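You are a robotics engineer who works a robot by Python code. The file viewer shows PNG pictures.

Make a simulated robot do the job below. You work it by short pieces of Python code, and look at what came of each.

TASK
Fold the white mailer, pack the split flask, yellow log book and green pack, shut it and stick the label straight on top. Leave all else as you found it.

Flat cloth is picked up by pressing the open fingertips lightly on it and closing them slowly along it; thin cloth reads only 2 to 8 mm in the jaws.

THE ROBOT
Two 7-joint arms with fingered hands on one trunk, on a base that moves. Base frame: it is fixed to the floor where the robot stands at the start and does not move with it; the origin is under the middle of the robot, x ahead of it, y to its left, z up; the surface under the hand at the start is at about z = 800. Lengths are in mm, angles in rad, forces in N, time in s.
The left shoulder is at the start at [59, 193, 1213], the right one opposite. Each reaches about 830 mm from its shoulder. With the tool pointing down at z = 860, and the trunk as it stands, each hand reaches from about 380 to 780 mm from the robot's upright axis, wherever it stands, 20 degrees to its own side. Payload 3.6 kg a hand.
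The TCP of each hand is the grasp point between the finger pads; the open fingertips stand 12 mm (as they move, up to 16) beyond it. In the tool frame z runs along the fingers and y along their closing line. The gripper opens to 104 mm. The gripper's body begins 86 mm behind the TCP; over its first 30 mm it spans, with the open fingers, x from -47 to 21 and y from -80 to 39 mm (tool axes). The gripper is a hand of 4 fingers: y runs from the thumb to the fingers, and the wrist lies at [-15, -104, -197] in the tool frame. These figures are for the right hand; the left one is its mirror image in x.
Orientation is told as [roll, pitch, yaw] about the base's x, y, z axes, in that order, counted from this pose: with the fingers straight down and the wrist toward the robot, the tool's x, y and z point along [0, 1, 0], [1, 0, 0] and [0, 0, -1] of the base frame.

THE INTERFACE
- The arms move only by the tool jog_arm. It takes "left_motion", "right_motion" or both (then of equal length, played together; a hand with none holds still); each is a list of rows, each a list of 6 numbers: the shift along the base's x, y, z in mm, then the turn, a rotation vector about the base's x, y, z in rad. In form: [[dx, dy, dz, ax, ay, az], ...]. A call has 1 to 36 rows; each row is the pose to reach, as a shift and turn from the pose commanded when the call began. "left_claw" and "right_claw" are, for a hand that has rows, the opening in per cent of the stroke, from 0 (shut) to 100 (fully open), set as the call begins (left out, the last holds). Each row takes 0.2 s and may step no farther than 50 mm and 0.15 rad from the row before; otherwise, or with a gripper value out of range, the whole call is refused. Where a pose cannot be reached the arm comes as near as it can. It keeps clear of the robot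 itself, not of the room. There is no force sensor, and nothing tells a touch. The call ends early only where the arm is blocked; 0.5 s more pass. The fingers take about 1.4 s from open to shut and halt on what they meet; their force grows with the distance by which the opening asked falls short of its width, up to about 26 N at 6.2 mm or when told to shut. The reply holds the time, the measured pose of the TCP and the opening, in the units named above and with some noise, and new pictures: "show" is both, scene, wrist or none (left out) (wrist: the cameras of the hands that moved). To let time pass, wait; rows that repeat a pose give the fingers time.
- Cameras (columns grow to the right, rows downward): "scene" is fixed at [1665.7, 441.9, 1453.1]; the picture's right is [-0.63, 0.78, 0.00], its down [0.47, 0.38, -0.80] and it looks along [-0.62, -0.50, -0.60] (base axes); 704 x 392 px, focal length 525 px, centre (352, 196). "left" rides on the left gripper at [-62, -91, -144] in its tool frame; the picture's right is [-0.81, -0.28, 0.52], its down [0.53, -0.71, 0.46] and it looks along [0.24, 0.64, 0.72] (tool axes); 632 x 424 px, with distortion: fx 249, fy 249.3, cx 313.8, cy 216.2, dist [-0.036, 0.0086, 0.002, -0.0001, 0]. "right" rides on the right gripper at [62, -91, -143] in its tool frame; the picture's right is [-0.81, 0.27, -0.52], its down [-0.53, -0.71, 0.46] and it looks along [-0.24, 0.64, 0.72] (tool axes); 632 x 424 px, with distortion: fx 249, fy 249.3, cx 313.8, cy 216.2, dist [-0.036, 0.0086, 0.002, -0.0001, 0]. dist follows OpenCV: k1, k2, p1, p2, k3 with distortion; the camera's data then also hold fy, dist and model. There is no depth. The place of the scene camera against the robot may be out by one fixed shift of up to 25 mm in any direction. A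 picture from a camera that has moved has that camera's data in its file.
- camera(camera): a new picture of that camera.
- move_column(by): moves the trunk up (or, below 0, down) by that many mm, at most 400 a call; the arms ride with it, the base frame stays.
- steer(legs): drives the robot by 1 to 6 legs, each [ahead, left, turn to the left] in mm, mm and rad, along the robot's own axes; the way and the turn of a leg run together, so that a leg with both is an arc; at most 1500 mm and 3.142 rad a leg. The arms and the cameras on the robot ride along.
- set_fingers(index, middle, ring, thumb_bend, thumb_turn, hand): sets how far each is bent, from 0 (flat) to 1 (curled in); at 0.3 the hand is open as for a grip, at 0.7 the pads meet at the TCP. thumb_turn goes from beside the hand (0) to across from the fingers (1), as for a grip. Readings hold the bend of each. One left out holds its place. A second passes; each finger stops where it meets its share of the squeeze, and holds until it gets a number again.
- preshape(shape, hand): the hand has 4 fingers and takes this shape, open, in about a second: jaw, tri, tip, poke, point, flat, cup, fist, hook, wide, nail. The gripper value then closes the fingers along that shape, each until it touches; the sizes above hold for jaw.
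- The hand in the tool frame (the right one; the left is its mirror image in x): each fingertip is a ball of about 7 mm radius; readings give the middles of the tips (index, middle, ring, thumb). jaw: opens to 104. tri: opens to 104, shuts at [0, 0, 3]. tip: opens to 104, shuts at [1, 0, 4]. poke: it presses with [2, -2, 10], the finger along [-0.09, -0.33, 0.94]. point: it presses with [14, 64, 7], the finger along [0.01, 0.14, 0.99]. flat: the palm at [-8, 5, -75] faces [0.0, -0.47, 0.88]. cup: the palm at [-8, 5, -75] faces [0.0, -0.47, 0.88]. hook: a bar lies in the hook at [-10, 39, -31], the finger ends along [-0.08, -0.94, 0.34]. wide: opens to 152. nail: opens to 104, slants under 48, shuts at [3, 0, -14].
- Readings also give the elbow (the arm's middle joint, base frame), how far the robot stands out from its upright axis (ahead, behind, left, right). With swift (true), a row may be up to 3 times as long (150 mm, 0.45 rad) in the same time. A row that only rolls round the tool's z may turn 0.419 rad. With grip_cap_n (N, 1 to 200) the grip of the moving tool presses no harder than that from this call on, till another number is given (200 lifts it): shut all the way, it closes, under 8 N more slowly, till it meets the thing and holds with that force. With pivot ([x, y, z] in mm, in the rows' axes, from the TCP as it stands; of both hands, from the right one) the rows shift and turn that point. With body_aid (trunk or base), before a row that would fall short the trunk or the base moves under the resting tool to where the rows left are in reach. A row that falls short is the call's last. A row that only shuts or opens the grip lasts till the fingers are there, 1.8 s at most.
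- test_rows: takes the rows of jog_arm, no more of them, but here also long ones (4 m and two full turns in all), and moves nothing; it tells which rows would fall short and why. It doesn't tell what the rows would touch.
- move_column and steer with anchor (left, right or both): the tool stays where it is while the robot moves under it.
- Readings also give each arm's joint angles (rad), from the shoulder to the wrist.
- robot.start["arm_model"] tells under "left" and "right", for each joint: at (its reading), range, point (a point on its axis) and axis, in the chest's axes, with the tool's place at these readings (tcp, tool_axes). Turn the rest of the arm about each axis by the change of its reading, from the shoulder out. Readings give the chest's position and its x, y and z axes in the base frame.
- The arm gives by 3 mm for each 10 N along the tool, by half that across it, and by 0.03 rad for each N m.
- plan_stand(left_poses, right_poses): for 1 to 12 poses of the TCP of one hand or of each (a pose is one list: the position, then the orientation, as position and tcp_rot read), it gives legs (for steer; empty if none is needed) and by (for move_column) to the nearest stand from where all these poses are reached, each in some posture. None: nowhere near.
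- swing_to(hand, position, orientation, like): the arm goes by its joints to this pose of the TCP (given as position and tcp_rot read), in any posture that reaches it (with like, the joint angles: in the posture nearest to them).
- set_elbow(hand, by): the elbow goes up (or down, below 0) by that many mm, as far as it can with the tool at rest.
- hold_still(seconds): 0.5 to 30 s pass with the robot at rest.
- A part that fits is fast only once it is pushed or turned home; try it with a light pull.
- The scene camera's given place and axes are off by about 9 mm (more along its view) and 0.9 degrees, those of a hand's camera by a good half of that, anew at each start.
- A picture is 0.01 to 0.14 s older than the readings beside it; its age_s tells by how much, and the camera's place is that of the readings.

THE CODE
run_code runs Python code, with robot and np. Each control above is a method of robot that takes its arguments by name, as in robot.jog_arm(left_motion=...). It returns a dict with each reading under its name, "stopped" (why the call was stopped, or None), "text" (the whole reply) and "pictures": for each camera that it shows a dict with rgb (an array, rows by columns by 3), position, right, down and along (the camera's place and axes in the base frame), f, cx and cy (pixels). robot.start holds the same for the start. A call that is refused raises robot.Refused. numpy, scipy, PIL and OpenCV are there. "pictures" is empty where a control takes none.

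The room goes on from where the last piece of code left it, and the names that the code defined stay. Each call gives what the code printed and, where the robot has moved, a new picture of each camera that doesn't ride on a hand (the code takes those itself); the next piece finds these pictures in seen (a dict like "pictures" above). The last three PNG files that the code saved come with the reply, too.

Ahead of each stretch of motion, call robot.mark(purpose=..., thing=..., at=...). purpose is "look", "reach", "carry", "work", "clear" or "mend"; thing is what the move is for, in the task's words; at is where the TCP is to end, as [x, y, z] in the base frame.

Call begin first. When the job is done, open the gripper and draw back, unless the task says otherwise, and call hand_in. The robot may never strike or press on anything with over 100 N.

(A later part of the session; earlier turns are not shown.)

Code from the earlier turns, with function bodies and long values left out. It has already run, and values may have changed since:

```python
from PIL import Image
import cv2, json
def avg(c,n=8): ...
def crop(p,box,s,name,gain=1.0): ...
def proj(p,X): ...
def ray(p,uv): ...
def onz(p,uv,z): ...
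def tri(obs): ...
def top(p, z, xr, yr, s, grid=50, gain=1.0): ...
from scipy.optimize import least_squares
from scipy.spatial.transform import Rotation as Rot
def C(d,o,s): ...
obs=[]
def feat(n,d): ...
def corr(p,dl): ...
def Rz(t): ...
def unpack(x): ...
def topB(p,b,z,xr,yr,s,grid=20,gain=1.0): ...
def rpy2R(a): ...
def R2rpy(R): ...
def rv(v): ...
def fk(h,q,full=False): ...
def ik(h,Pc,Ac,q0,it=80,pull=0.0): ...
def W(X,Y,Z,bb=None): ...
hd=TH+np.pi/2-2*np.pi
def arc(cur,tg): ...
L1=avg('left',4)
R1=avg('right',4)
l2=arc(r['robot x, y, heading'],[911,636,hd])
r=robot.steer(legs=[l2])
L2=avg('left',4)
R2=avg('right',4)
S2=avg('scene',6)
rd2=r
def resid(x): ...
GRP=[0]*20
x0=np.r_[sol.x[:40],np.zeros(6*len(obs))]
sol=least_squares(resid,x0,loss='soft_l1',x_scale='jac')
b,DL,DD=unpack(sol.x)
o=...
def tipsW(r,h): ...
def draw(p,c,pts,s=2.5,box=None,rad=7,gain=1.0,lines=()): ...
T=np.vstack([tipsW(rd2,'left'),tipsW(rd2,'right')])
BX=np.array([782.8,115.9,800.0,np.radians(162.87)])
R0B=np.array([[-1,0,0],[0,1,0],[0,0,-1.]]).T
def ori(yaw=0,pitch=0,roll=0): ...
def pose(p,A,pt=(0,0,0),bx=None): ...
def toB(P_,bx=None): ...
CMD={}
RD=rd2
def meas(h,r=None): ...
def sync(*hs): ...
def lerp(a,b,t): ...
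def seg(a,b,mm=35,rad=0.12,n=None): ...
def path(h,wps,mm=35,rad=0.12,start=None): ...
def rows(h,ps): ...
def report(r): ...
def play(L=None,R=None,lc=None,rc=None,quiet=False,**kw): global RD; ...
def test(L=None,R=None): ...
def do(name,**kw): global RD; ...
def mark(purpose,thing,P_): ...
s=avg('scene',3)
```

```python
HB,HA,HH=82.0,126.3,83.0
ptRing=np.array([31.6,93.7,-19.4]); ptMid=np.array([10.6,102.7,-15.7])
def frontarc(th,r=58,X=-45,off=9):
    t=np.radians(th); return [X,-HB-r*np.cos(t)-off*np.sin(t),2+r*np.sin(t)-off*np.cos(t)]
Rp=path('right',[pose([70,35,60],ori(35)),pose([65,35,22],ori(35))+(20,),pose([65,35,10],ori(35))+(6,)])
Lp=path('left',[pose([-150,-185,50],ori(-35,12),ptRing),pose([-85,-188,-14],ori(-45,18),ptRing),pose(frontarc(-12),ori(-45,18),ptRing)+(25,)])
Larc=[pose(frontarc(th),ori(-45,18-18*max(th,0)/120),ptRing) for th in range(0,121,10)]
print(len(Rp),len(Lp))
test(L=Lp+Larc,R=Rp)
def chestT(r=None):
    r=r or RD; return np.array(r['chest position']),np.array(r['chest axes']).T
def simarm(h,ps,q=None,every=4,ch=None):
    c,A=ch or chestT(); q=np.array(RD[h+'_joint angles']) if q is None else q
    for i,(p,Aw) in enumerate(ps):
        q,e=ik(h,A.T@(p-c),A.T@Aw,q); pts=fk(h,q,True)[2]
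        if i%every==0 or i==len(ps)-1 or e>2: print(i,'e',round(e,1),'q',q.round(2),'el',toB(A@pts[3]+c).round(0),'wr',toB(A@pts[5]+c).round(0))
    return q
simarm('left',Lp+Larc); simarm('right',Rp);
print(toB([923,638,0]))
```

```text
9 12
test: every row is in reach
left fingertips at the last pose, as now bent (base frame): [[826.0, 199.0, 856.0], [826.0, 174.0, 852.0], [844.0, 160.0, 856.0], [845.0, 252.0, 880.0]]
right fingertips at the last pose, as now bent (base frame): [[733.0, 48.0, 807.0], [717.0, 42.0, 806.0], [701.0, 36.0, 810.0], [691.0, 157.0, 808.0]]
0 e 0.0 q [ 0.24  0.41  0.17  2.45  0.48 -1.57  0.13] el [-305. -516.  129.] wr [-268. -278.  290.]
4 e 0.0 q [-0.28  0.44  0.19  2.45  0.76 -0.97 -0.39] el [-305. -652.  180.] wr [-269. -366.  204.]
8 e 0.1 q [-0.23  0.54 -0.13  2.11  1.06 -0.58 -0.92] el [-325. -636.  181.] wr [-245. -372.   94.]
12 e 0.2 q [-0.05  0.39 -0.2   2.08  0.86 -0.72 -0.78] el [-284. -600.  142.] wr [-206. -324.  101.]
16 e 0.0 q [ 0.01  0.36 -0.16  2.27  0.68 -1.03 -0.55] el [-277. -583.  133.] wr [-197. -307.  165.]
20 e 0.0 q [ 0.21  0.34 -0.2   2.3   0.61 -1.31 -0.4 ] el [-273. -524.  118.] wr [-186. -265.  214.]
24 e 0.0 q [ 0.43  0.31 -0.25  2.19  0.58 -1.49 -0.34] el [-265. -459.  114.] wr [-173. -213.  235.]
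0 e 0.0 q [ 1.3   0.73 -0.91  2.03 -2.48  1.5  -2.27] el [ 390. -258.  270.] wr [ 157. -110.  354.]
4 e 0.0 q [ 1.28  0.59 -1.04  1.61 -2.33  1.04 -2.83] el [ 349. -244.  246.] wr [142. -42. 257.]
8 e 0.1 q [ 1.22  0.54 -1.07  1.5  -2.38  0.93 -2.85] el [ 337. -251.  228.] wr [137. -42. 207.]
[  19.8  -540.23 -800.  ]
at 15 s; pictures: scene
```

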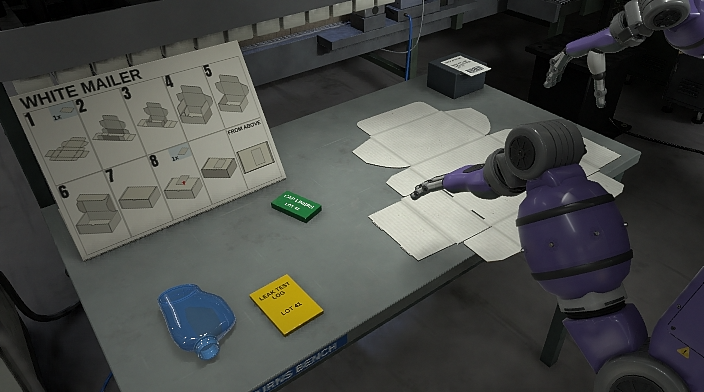

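```python
tg=pose([75,28,110],ori(35)); c,A=chestT()
q,e=ik('right',A.T@(tg[0]-c),A.T@tg[1],[1.0,0.55,-0.6,1.8,0.4,-1.3,0.2]); print(q,e,toB(A@fk('right',q,True)[2][3]+c))
mark('reach','white mailer',pose([65,35,10],ori(35)))
do('swing_to',hand='right',position=tg[0].tolist(),orientation=R2rpy(tg[1]).tolist(),like=q.tolist())
CMD['right']=tg
Rp=path('right',[pose([65,35,24],ori(35)),pose([65,35,11],ori(35))+(5,)])
Lp=path('left',[pose([-150,-185,50],ori(-35,12),ptRing),pose([-85,-188,-14],ori(-45,18),ptRing),pose(frontarc(-12),ori(-45,18),ptRing)+(25,)])
play(L=Lp,R=Rp,rc=40)
def look(cams=('scene','left','right'),n=3,s=2.2,sbox=(330,0,680,300),ss=4,gain=1.2):
    global PIC
    PIC={}
    for c in cams:
        PIC[c]=avg(c,n)
        if c=='scene': crop(PIC[c],sbox,ss,'scene.png',gain)
        else: crop(PIC[c],(0,0,632,424),s,c+'.png',gain)
look()
```

```text
[ 1.1   0.43 -0.61  1.71  0.69 -1.37  0.12] 0.0015553517742552304 [ 312.81 -261.76  202.4 ]
left tcp [-258.6 -146.3  113.6] err [-0.6  0.1 -0.2] [0. 0. 0.] w 95.7 bend [0.01, 0.0, 0.0, 0.7, 0.0] elbow [-307. -476.  130.]
   tips [[-250.7, -48.7, 139.2], [-273.9, -41.8, 132.8], [-295.4, -50.0, 137.9], [-221.2, -87.6, 161.1]] q [ 0.38  0.42  0.15  2.4   0.42 -1.7   0.21]
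right tcp [ 74.1  28.6 109.7] err [-65.   48.5 -71.5] [  3.   0. 561.] w 103.5 bend [0.3, 0.3, 0.3, 0.3, 0.97] elbow [ 315. -262.  202.]
   tips [[35.8, 72.0, 107.5], [49.0, 84.3, 105.4], [63.4, 92.6, 110.1], [107.5, -20.3, 108.1]] q [ 1.1   0.43 -0.61  1.71  0.68 -1.37  0.12]
t 19.5 stopped None chest [  17. -496.  422.] {}
left tcp [ -82.9 -219.1  -67.8] err [-1.5 -1.2 -1.5] [-4. -2.  1.] w 95.7 bend [0.01, 0.0, 0.01, 0.32, 0.0] elbow [-284. -600.  140.]
   tips [[-14.5, -167.9, -13.6], [-23.9, -145.0, -17.3], [-44.9, -135.7, -14.9], [-26.6, -220.4, -6.0]] q [-0.04  0.39 -0.2   2.03  0.88 -0.7  -0.81]
right tcp [63.2 36.7 14.4] err [-1.8  1.7  3.4] [ 4.  1. -1.] w 33.2 bend [0.61, 0.59, 0.54, 0.61, 1.0] elbow [ 294. -281.  178.]
   tips [[46.3, 49.6, 11.2], [59.2, 62.2, 11.6], [68.6, 75.6, 14.2], [69.6, 28.1, 15.0]] q [ 1.    0.37 -0.66  1.51  0.6  -1.12  0.03]
t 22.3 stopped None chest [  15. -495.  421.] {"left joints allow a turn about the tool's z of": [4.712, -0.524], "right joints allow a turn about the tool's z of": [2.269, -1.396]}
at 23 s; pictures: scene, scene.png, left.png, right.png
```

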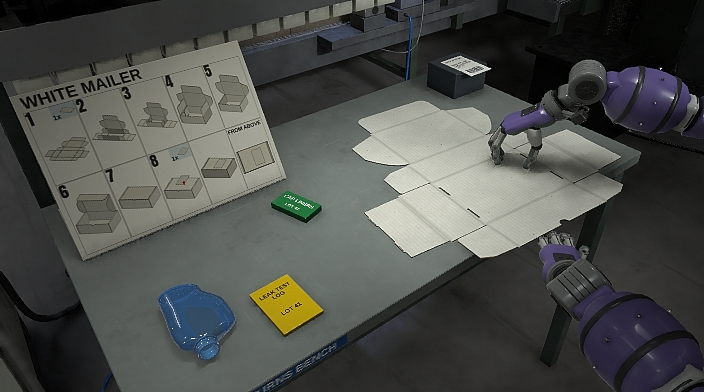

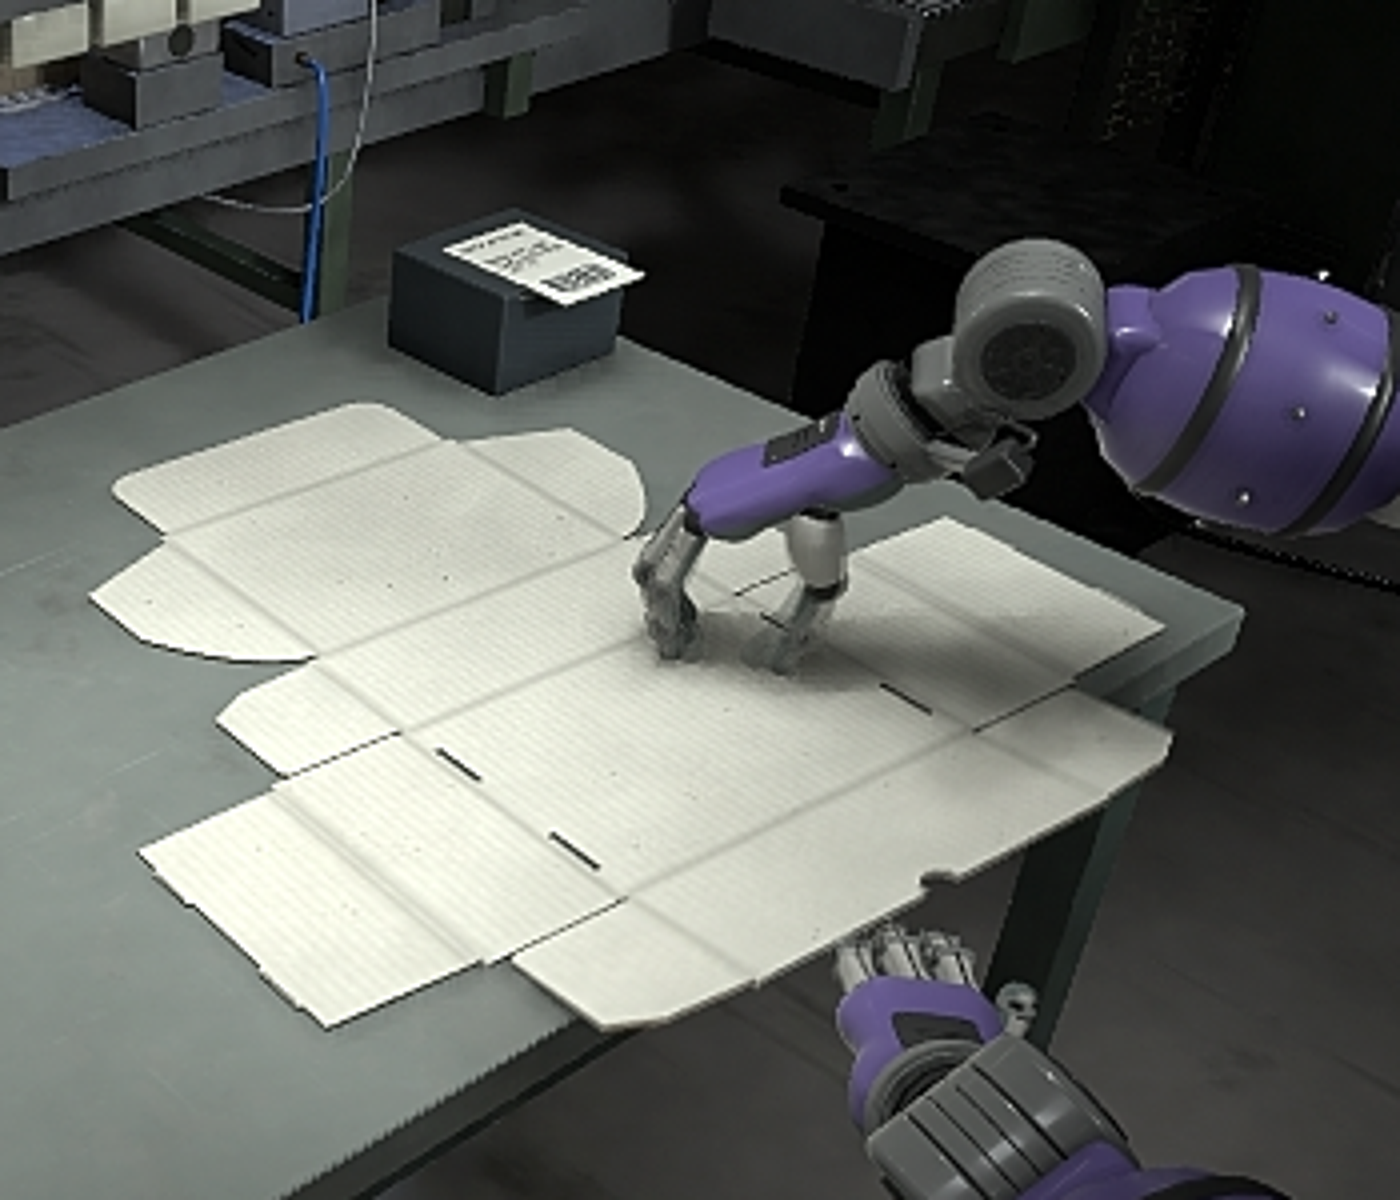

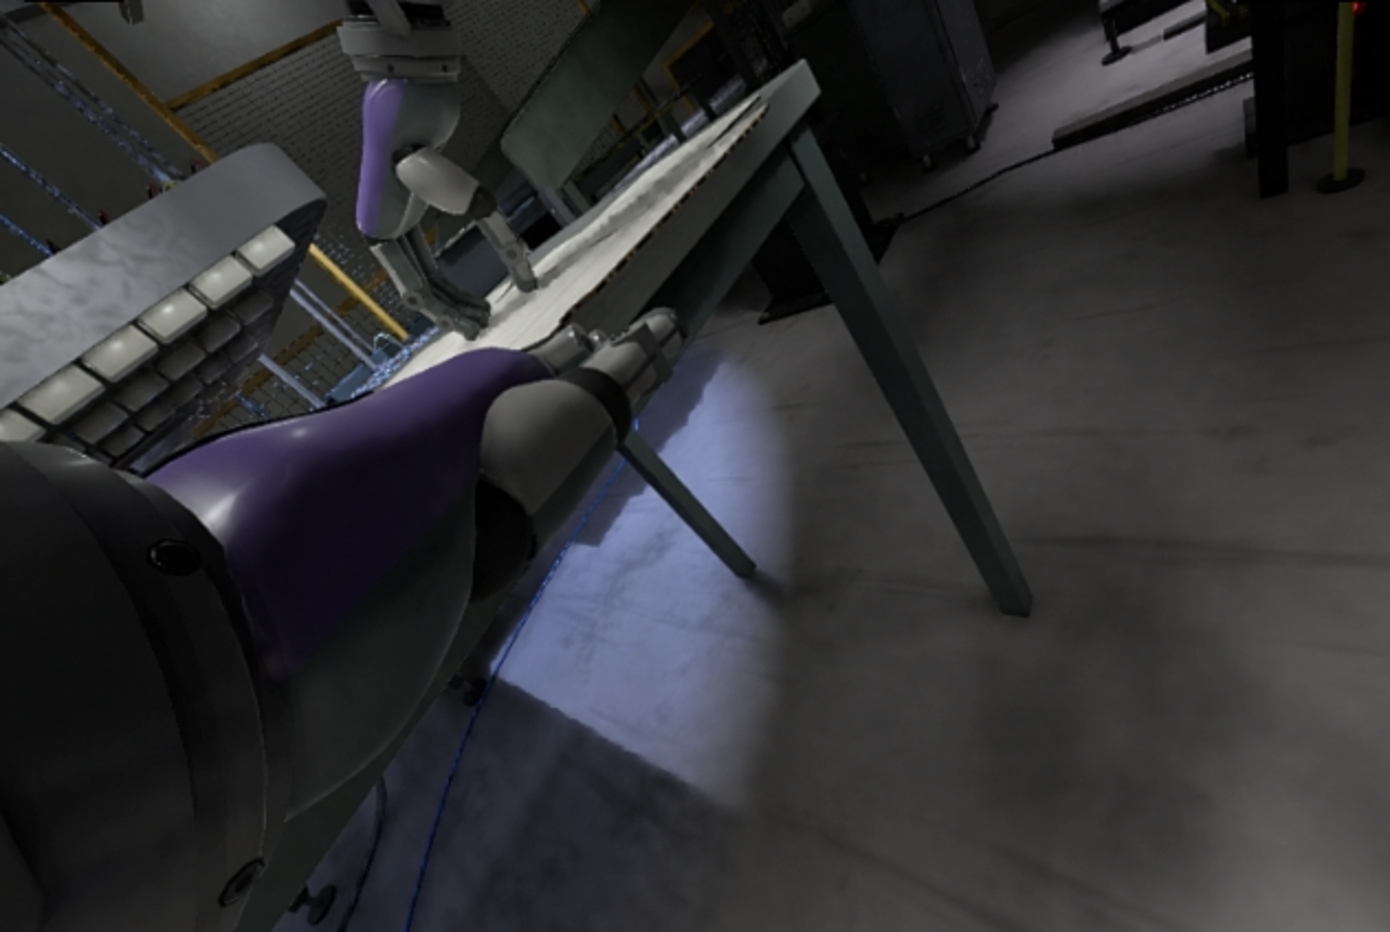

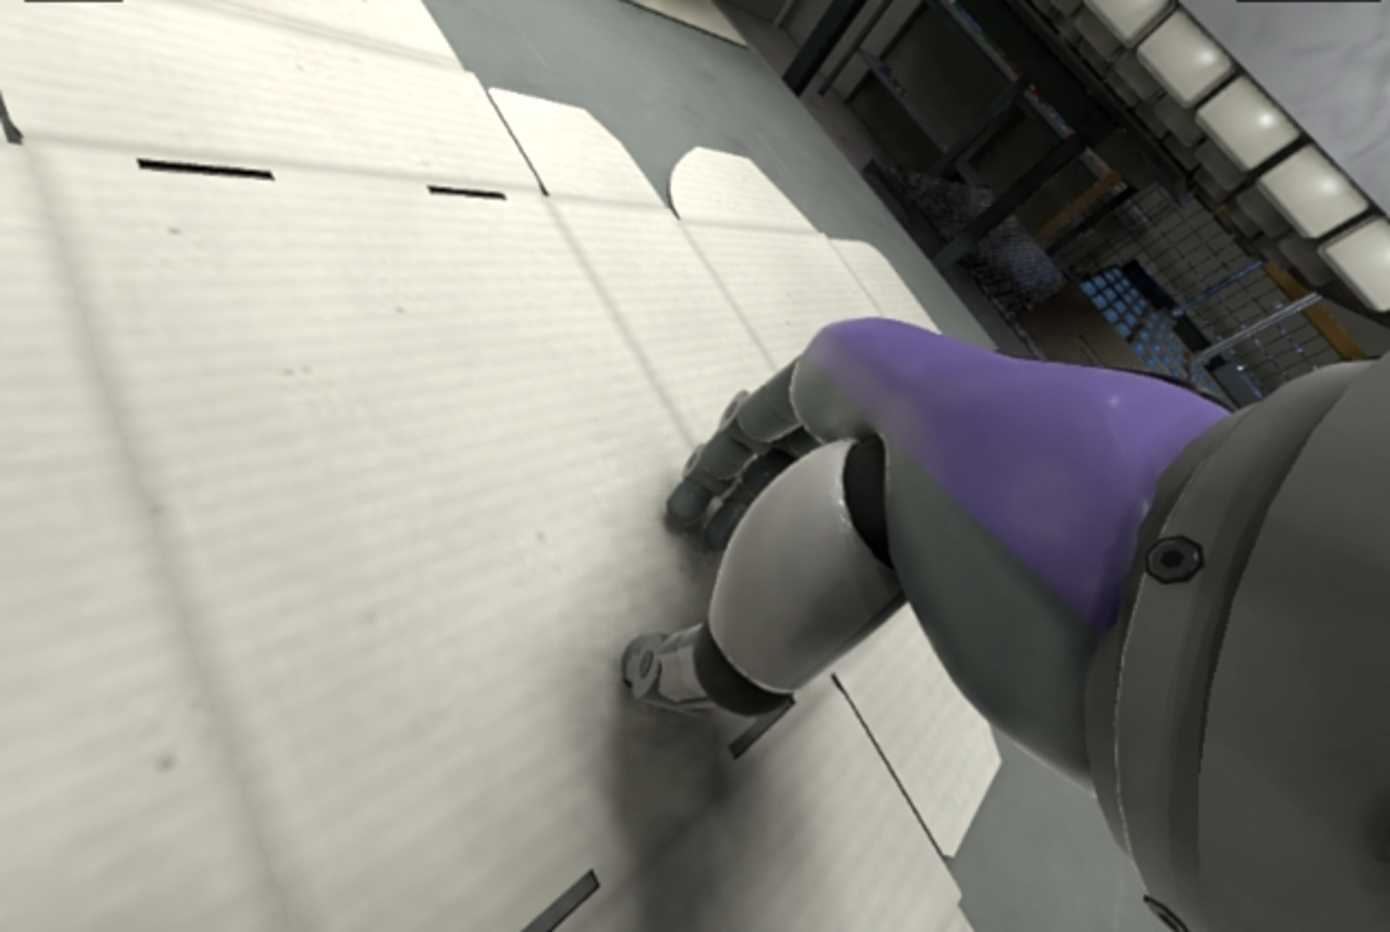

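```python
TK=2.5   # top face over the table
BX[2]=801.0
def mir(P_,s): return [(s*x,y) for x,y in P_]
PAN={'base':(None,None,None,[(-HA,-HB),(HA,-HB),(HA,HB),(-HA,HB)]),
 'F':('base',(0,-HB),(-1,0),[(-123.2,-HB),(123.2,-HB),(123.2,-164.8),(-123.2,-164.8)]),
 'B':('base',(0,HB),(1,0),[(-123.2,HB),(123.2,HB),(123.2,165),(-123.2,165)]),
 'L':('B',(0,165),(1,0),[(-116.5,165),(116.5,165),(116.5,325),(-116.5,325)]),
 'T':('L',(0,325),(1,0),[(-111,325),(111,325),(111,386),(107,397),(96,401.5),(-96,401.5),(-107,397),(-111,386)])}
for s,n in ((1,'r'),(-1,'l')):
    ear=[(123.2,84.5),(196,85),(200.8,89),(200.8,146.8),(175.1,159.5),(123.2,163)]
    PAN['EB'+n]=('B',(s*123.2,0),(0,-s),mir(ear,s))
    PAN['EF'+n]=('F',(s*123.2,0),(0,-s),mir([(x,-y) for x,y in ear],s))
    PAN['O'+n]=('base',(s*HA,0),(0,-s),mir([(HA,-83),(210,-83),(210,83),(HA,83)],s))
    PAN['G'+n]=('O'+n,(s*210,0),(0,-s),mir([(210,-79.7),(215.8,-79.5),(215.8,79.5),(210,79.7)],s))
    PAN['I'+n]=('G'+n,(s*215.8,0),(0,-s),mir([(215.8,-79.5),(297.5,-75.8),(297.5,75.8),(215.8,79.5)],s))
    PAN['W'+n]=('L',(s*116.5,0),(0,-s),mir([(116.5,167),(132,170),(148,180),(163,196),(177,215),(189.1,235.4),(189.1,291.9),(116.5,318)],s))
ST={k:0.0 for k in PAN if k!='base'}; ST.update(tx=0.,ty=0.,dz=0.)
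def panT(st,bx=None):
    bx=BX if bx is None else bx
    R=Rz(bx[3])@rv(np.radians([st.get('tx',0),st.get('ty',0),0])); T={'base':(R,bx[:3]+[0,0,TK+st.get('dz',0)])}
    for k,(par,o,ax,_) in PAN.items():
        if par is None: continue
        Rp,tp=T[par]; ang=st[k]
        if k[0] in 'GI': ang=st['I'+k[1]]/2
        Ri=rv(np.radians(ang)*np.array([ax[0],ax[1],0.])); o=np.array([o[0],o[1],-TK/2])
        T[k]=(Rp@Ri,tp+Rp@(o-Ri@o))
    return T
def mp(T,k,xy,z=0): return T[k][0]@np.array([xy[0],xy[1],z])+T[k][1]
def lines(st,bx=None):
    T=panT(st,bx); out=[]
    for k,v in PAN.items():
        P_=[mp(T,k,p) for p in v[3]]; out+=[(P_[i],P_[(i+1)%len(P_)]) for i in range(len(P_))]
    for s in (1,-1):
        for t in (1,-1): out.append((mp(T,'base',(s*119.7,t*26.8)),mp(T,'base',(s*119.7,t*59.8))))
    return out
def overlay(cams=None,s=2.2,sbox=(330,0,680,300),ss=4,gain=1.2,st=None):
    T=np.vstack([tipsW(RD,'left'),tipsW(RD,'right')])
    for c in cams or PIC:
        im=draw(PIC[c],c,T,ss if c=='scene' else s,sbox if c=='scene' else None,gain=gain,lines=lines(st or ST)); Image.fromarray(im).save(c+'.png')
def fit(pts,free,s=2.2,sbox=(330,0),ss=4,apply=True):
    # pts: (cam,panel,(x,y),(u,v) in the enlarged picture)
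    global BX
    def un(x):
        st=dict(ST);bx=BX.copy()
        for k,v in zip(free,x):
            if k in('x','y'): bx[:3]+=Rz(BX[3])[:,'xy'.index(k)]*v
            elif k=='yaw': bx[3]+=np.radians(v)
            else: st[k]=ST[k]+v
        return st,bx
    Q={c:corr(PIC[c],DL[c]) for c in set(p[0] for p in pts)}
    def f(x):
        st,bx=un(x);T=panT(st,bx);r=[]
        for c,k,xy,uv in pts:
            uv=np.array(uv)/ss+sbox[:2] if c=='scene' else np.array(uv)/s
            r+=list(proj(Q[c],mp(T,k,xy))-uv)
        return np.r_[r,np.array(x)*0.003]
    so=least_squares(f,np.zeros(len(free)),loss='soft_l1'); st,bx=un(so.x)
    print({k:round(float(v if k in('x','y','yaw') else st[k]),1) for k,v in zip(free,so.x)},'res',np.linalg.norm(so.fun[:2*len(pts)].reshape(-1,2),axis=1).round(1))
    if apply: ST.update(st);BX=bx
    return st,bx
fit([('scene','Il',(-297.5,-75.8),(329,1025)),('scene','Il',(-297.5,75.8),(138,852)),('scene','Ir',(297.5,-75.8),(1165,627)),('scene','Ir',(297.5,75.8),(945,518)),
('scene','Wl',(-189.1,291.9),(89,596)),('scene','Wr',(189.1,291.9),(571,429)),('scene','base',(-119.7,-59.8),(598,867)),('scene','base',(-119.7,59.8),(438,751)),('scene','base',(119.7,-59.8),(931,713)),
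('scene','F',(-123.2,-164.8),(755,985)),('scene','F',(123.2,-164.8),(1103,803)),
('right','base',(-119.7,-59.8),(139,163)),('right','base',(-119.7,-26.8),(273,175)),('right','base',(-119.7,26.8),(429,189)),('right','base',(-119.7,59.8),(505,196)),('right','base',(119.7,26.8),(734,752)),('right','base',(119.7,-26.8),(594,876)),('right','EBr',(200.8,146.8),(1001,762))],['x','y','yaw','dz','F','tx','ty'],apply=False)
```

```text
{'x': -2.5, 'y': 5.3, 'yaw': -1.6, 'dz': -2.6, 'F': 2.6, 'tx': -0.2, 'ty': -0.0} res [0.8 0.7 0.3 0.5 0.4 0.5 0.3 0.7 0.5 0.4 0.7 0.5 0.8 0.2 0.3 0.8 0.8 0.5]
at 23 s; pictures: none, as the robot has not moved
```

```python
_res=resid
def resid2(x): return np.r_[_res(x),(x[2]-802.4)/0.3]
sol=least_squares(resid2,sol.x,loss='soft_l1',x_scale='jac'); b,DL,DD=unpack(sol.x)
print(b,{k:(v[:3],np.degrees(v[3:])) for k,v in DL.items()},{k:round(float(v),1) for k,v in DD.items()})
BX[2]=800.0
pts=[('scene','Il',(-297.5,-75.8),(329,1025)),('scene','Il',(-297.5,75.8),(138,852)),('scene','Ir',(297.5,-75.8),(1165,627)),('scene','Ir',(297.5,75.8),(945,518)),
('scene','Wl',(-189.1,291.9),(89,596)),('scene','Wr',(189.1,291.9),(571,429)),('scene','base',(-119.7,-59.8),(598,867)),('scene','base',(-119.7,59.8),(438,751)),('scene','base',(119.7,-59.8),(931,713)),
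('scene','F',(-123.2,-164.8),(755,985)),('scene','F',(123.2,-164.8),(1103,803)),
('right','base',(-119.7,-59.8),(139,163)),('right','base',(-119.7,-26.8),(273,175)),('right','base',(-119.7,26.8),(429,189)),('right','base',(-119.7,59.8),(505,196)),('right','base',(119.7,26.8),(734,752)),('right','base',(119.7,-26.8),(594,876)),('right','EBr',(200.8,146.8),(1001,762))]
fit(pts,['x','y','yaw','F'])
Lp=path('left',[pose(frontarc(0),ori(-45,18),ptRing)],mm=10)+[pose(frontarc(th),ori(-45,18-18*th/120),ptRing) for th in range(8,121,8)]
Rp=[(CMD['right'][0]-[0,0,1.5],CMD['right'][1])]
mark('work','white mailer',Lp[-1])
play(L=Lp,R=Rp)
ST['F']=120
look(); overlay()
```

```text
[782.62 115.73 802.37   2.84] {'left': (array([-1.07, -3.98, -3.75]), array([0.05, 0.33, 0.3 ])), 'right': (array([1.25, 1.75, 0.22]), array([0.46, 0.64, 0.33])), 'scene': (array([-12.52,  10.01,  -5.74]), array([ 0.03, -0.31,  0.77]))} {'ix': 297.0, 'iy': 75.7, 'sx': 119.5, 's1': 59.7, 's2': 26.8, 'eix': 174.9, 'eiy': 159.3, 'eox': 200.5, 'eoy': 146.6, 'w1x': 188.9, 'w1y': 235.1, 'w2y': 291.5, 'ox': 210.1, 'oy': 82.9, 'fx': 123.2, 'fy': 164.6, 'lx': 117.1, 'ly': 325.4}
{'x': -2.8, 'y': 5.7, 'yaw': -1.6, 'F': 3.8} res [1.5 0.7 0.3 0.3 0.8 0.7 1.  0.7 0.7 0.3 0.7 1.1 0.9 0.4 0.5 1.1 0.6 0.5]
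left tcp [ -87.8 -150.4   38. ] err [ 1.1 -1.   0.7] [10. -3. -3.] w 95.7 bend [0.01, 0.0, 0.0, 0.32, 0.0] elbow [-270. -462.  123.]
   tips [[-10.2, -90.9, 64.3], [-19.4, -67.6, 58.9], [-40.0, -57.5, 66.7], [-19.3, -140.5, 85.0]] q [ 0.47  0.37 -0.27  2.16  0.65 -1.45 -0.34]
right tcp [67.2 32.2 15. ] err [0.3 1.  5.5] [ 5. -0. -1.] w 43.4 bend [0.54, 0.54, 0.54, 0.53, 1.0] elbow [ 306. -278.  178.]
   tips [[45.9, 51.1, 11.6], [60.3, 61.2, 11.2], [71.5, 71.3, 14.9], [85.8, 7.0, 11.4]] q [ 1.    0.36 -0.66  1.5   0.6  -1.12  0.03]
t 26.8 stopped None chest [  34. -503.  422.] {"left joints allow a turn about the tool's z of": [3.491, -1.047], "right joints allow a turn about the tool's z of": [2.269, -1.396]}
at 27 s; pictures: scene, scene.png, left.png, right.png
```

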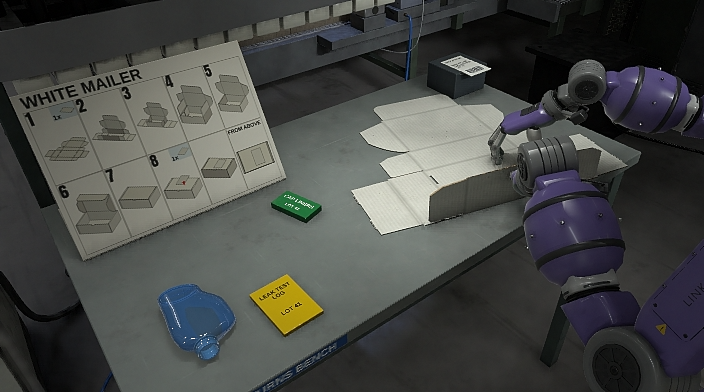

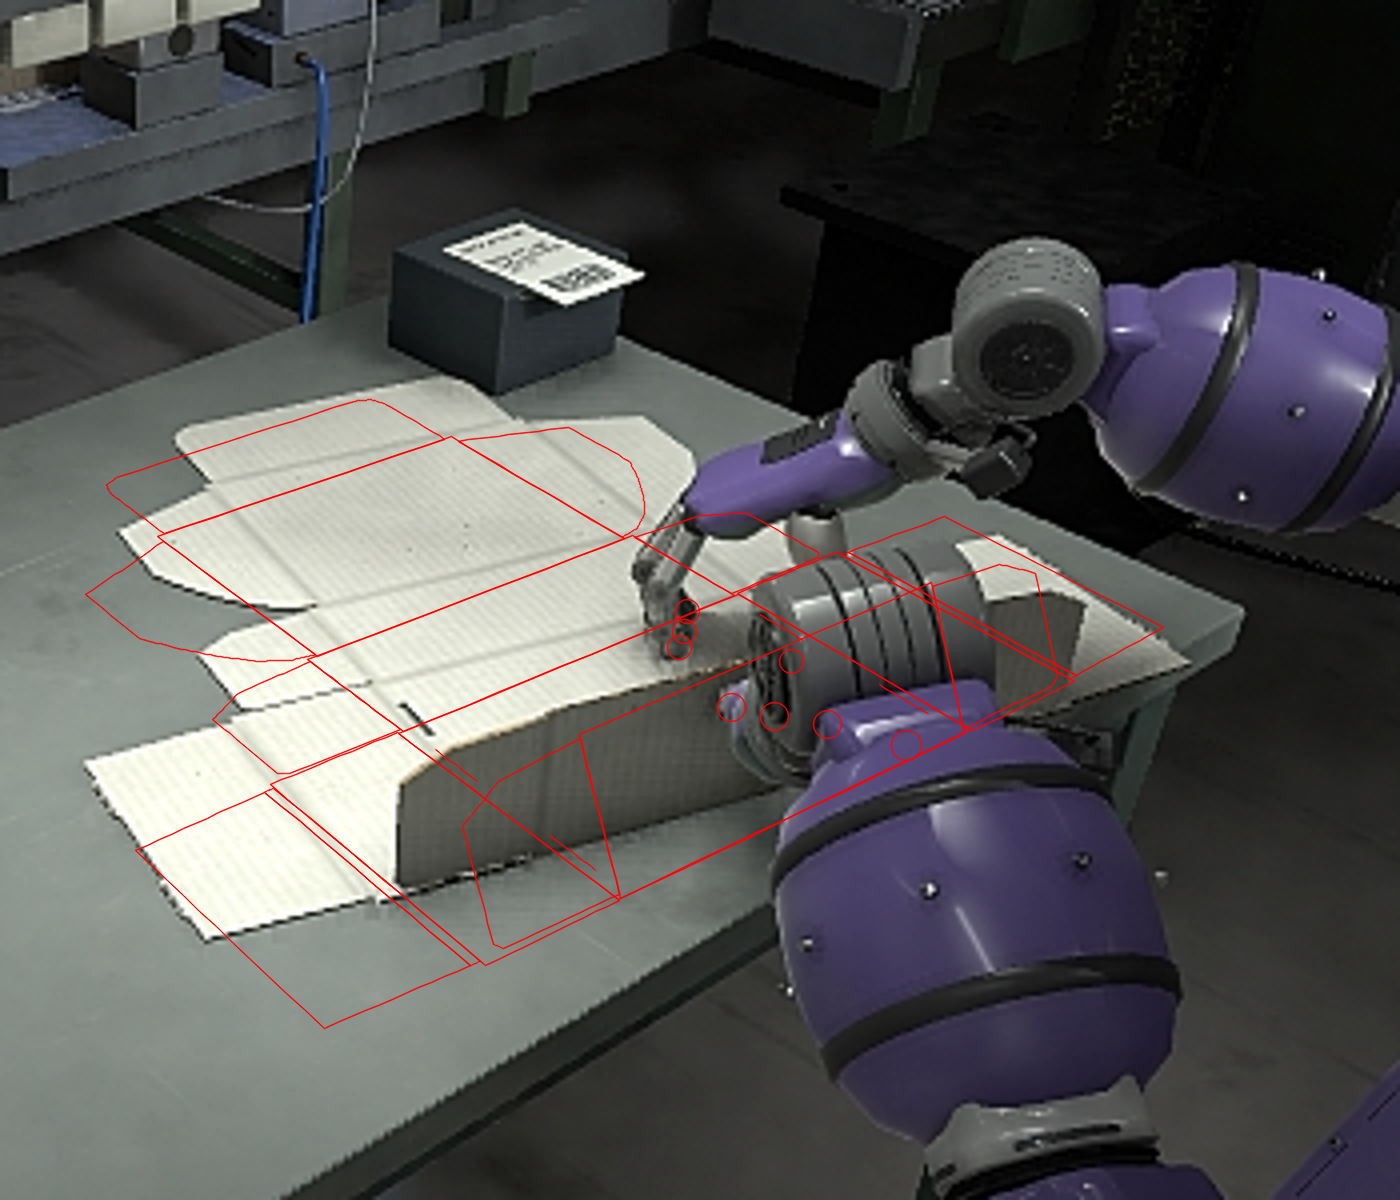

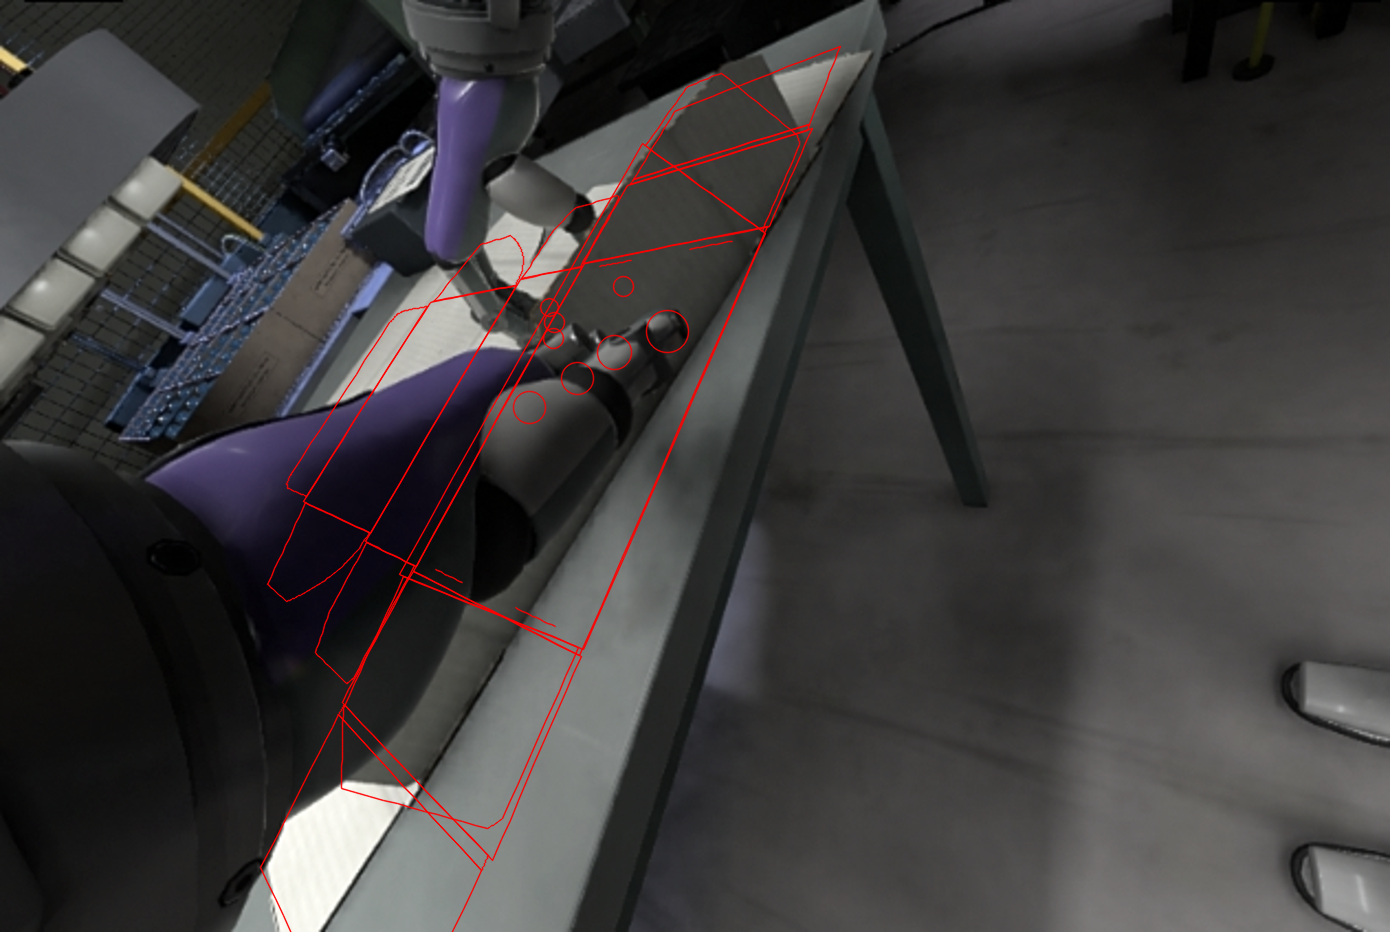

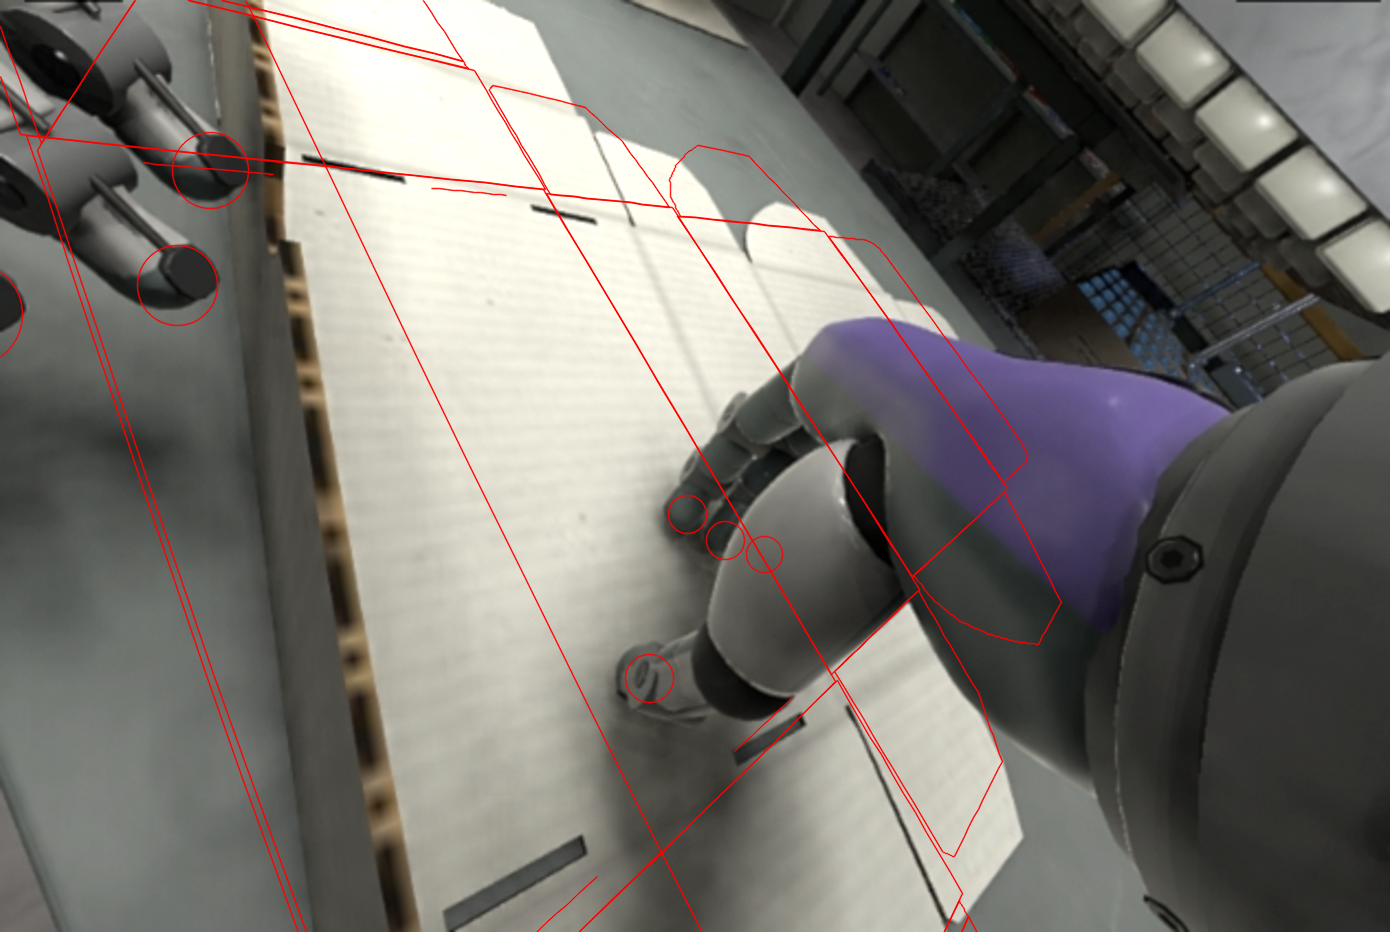

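```python
ST['F']=90
pts=[('scene','Il',(-297.5,-75.8),(208,938)),('scene','Il',(-297.5,75.8),(85,763)),('scene','Ir',(297.5,-75.8),(1188,662)),('scene','Ir',(297.5,75.8),(996,535)),
('scene','Wl',(-189.1,291.9),(118,533)),('scene','Wr',(189.1,291.9),(643,417)),('scene','base',(-119.7,59.8),(402,705)),('scene','base',(-119.7,26.8),(432,733)),
('scene','EFl',(-200.8,-146.8),(400,785)),('scene','EFl',(-175.1,-159.5),(453,745)),('scene','EFr',(200.8,-146.8),(1086,604)),
('right','base',(-119.7,-59.8),(303,158)),('right','base',(-119.7,-26.8),(405,180)),('right','base',(-119.7,26.8),(532,207)),('right','base',(-119.7,59.8),(596,221)),('right','base',(119.7,26.8),(736,758)),('right','base',(119.7,59.8),(803,720)),('right','base',(119.7,-26.8),(584,845)),('right','base',(119.7,-59.8),(446,921)),('right','EBr',(200.8,146.8),(1024,836)),('right','F',(10,-164.8),(300,243))]
fit(pts,['x','y','yaw','F','EFl','EFr','dz','tx','ty'],apply=False)
fit(pts,['x','y','yaw','F'])
report(RD); overlay(); print(BX,np.degrees(BX[3]))
```

```text
{'x': -1.0, 'y': 21.8, 'yaw': -10.5, 'F': 94.4, 'EFl': -0.5, 'EFr': -1.0, 'dz': -0.0, 'tx': 0.2, 'ty': 0.0} res [0.9 0.2 1.  0.9 0.7 0.2 0.3 0.9 0.  1.2 0.  0.2 0.8 0.3 0.4 0.1 0.7 0.2 1.2 1.3 0. ]
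{'x': -0.9, 'y': 21.7, 'yaw': -10.5, 'F': 94.3} res [0.9 0.4 1.  0.9 0.3 0.5 0.2 1.  0.3 1.1 0.6 0.2 0.8 0.2 0.1 0.2 0.6 0.3 1.5 1.6 0.6]
left tcp [ -54.  -185.1   38. ] err [ 1.3 -0.8  0.7] [10. -1. -3.] w 95.7 bend [0.01, 0.0, 0.0, 0.32, 0.0] elbow [-176. -525.  123.]
   tips [[11.4, -112.5, 64.3], [-1.9, -91.3, 58.9], [-23.9, -85.1, 66.7], [11.5, -162.8, 85.0]] q [ 0.47  0.37 -0.27  2.16  0.65 -1.45 -0.34]
right tcp [65.1 22.7 15. ] err [0.1 1.1 5.5] [ 5.  1. -1.] w 43.4 bend [0.54, 0.54, 0.54, 0.53, 1.0] elbow [ 356. -239.  179.]
   tips [[40.7, 37.4, 11.6], [53.0, 50.0, 11.2], [62.2, 61.9, 14.9], [87.9, 1.3, 11.4]] q [ 1.    0.36 -0.66  1.5   0.6  -1.12  0.03]
t 26.8 stopped None chest [ 130. -510.  423.] {"left joints allow a turn about the tool's z of": [3.491, -1.047], "right joints allow a turn about the tool's z of": [2.269, -1.396]}
[777.7   88.75 800.     2.63] 150.77729134275577
at 27 s; pictures: scene.png, left.png, right.png
```

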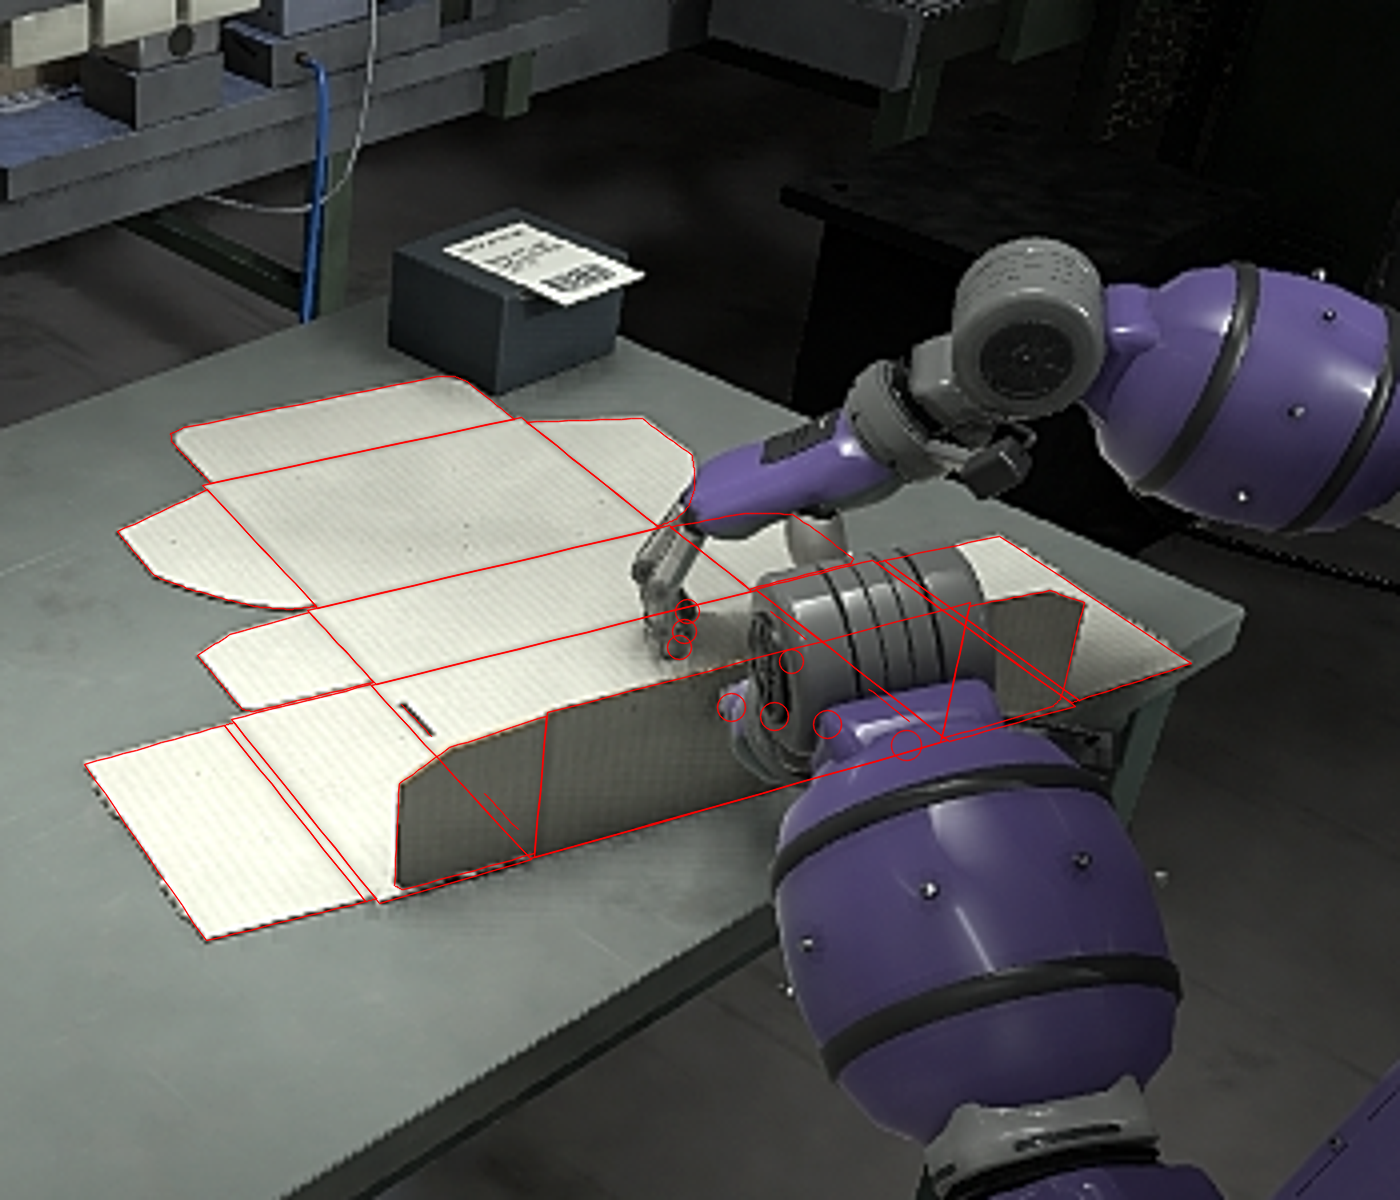

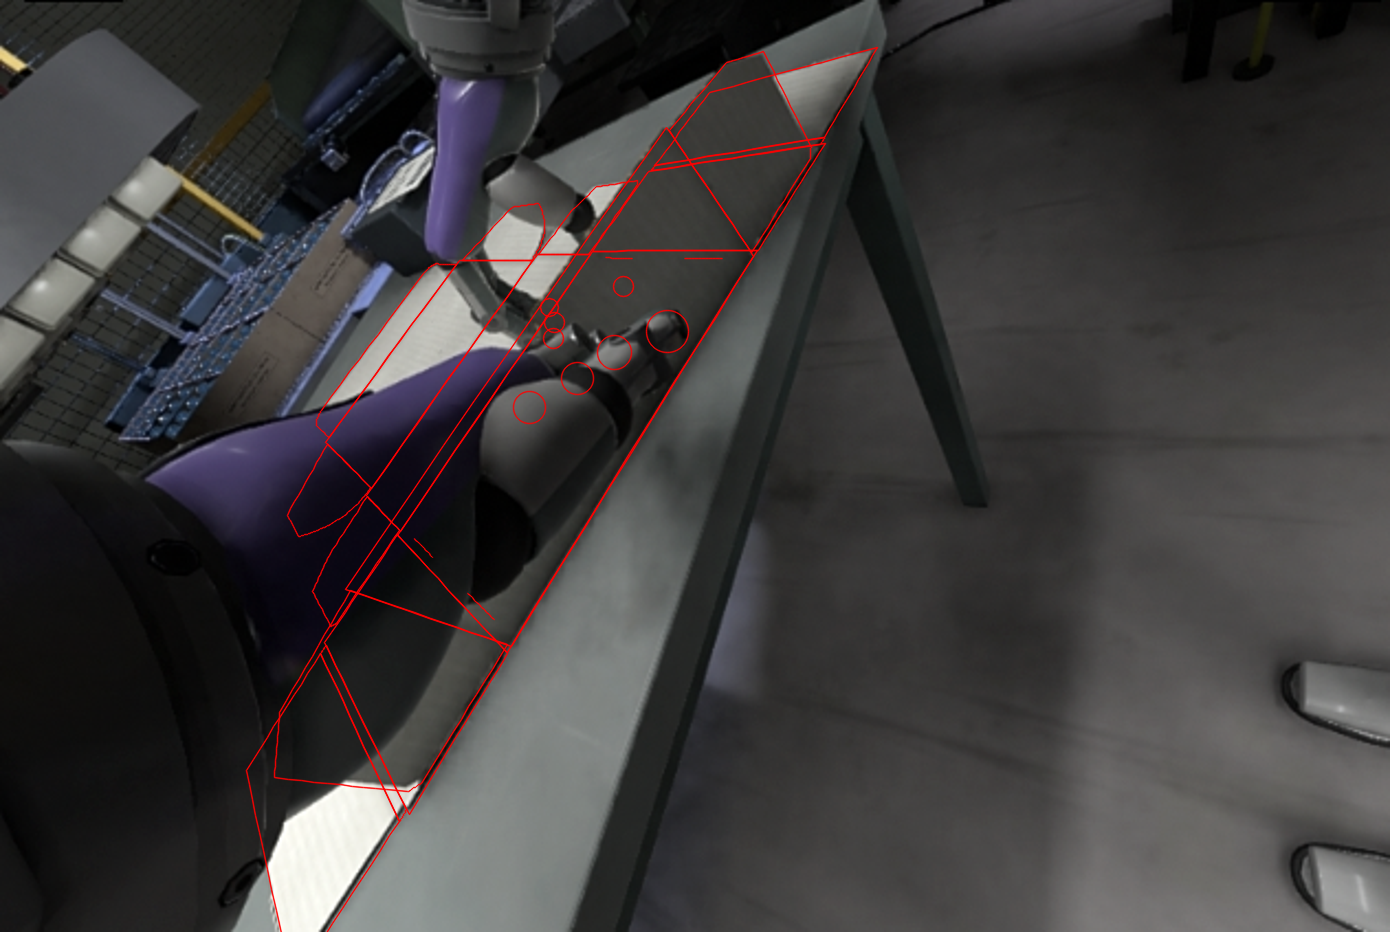

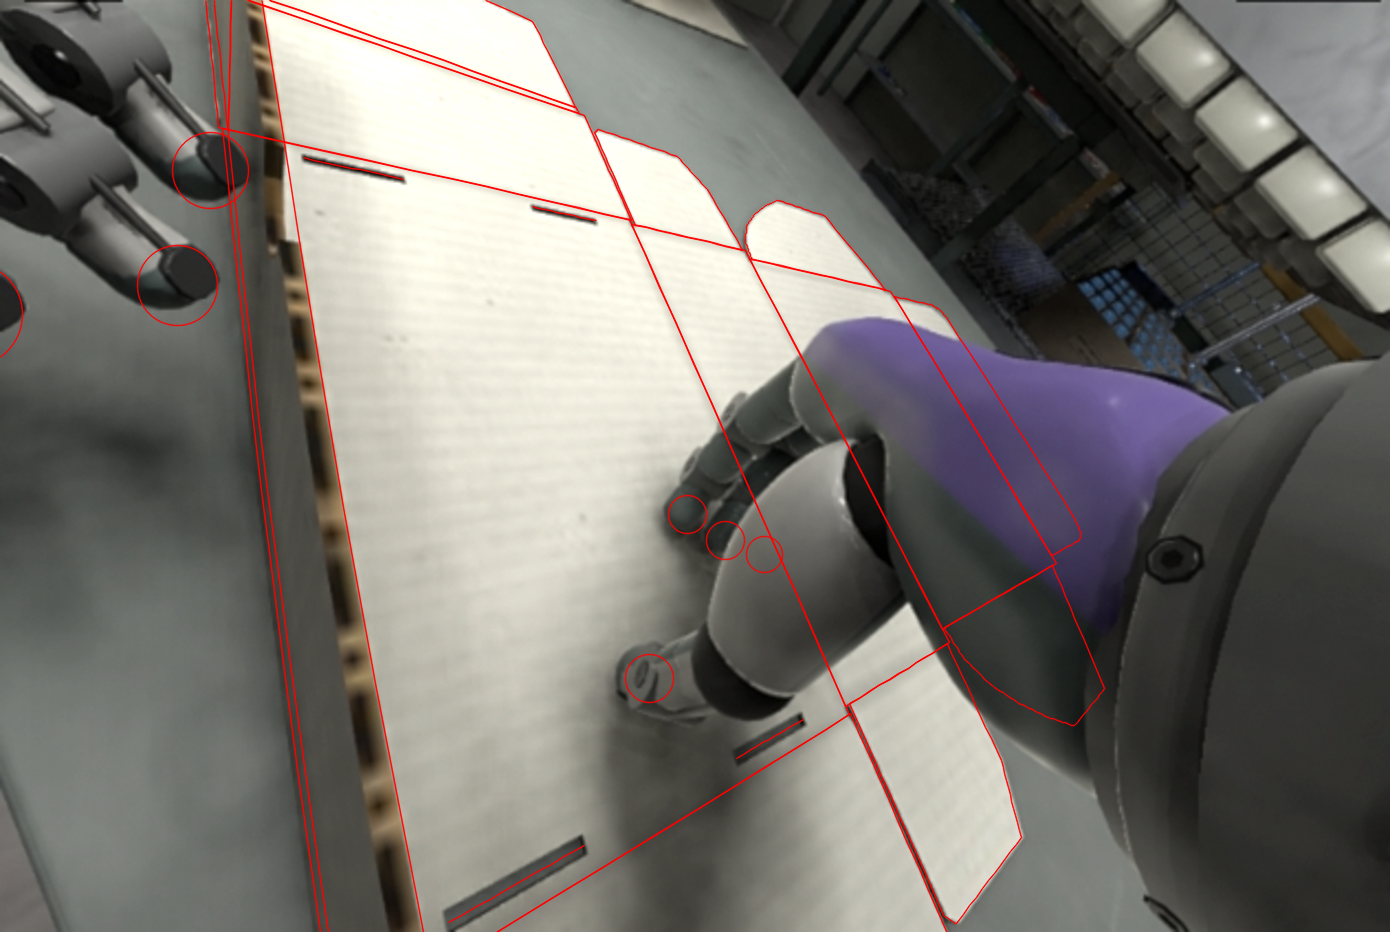

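```python
Lp=path('left',[pose(frontarc(62,r=60,X=-10),ori(-34,4),ptRing)+(15,),pose(frontarc(50,r=60,X=50),ori(-34,6),ptRing)])
mark('work','white mailer',Lp[-1])
play(L=Lp)
look(); overlay()
```

```text
left tcp [  24.8 -223.4   14.8] err [-0.4 -2.7  1.7] [-0.  6.  4.] w 95.7 bend [0.01, 0.0, 0.02, 0.32, 0.0] elbow [-126. -587.  108.]
   tips [[87.6, -152.1, 49.9], [74.2, -130.7, 45.4], [50.8, -128.1, 48.1], [87.5, -203.9, 66.7]] q [ 0.24  0.26 -0.4   2.26  0.41 -1.27 -0.32]
right tcp [64.  22.8 15. ] err [-1.   1.1  5.5] [2. 1. 1.] w 43.4 bend [0.54, 0.54, 0.54, 0.53, 1.0] elbow [ 359. -240.  178.]
   tips [[39.6, 37.4, 11.5], [51.9, 50.0, 11.2], [61.1, 62.0, 14.8], [86.1, 2.2, 12.2]] q [ 1.    0.36 -0.66  1.5   0.61 -1.12  0.03]
t 28.3 stopped None chest [ 130. -510.  423.] {"left joints allow a turn about the tool's z of": [4.712, -0.349]}
at 28 s; pictures: scene, scene.png, left.png, right.png
```

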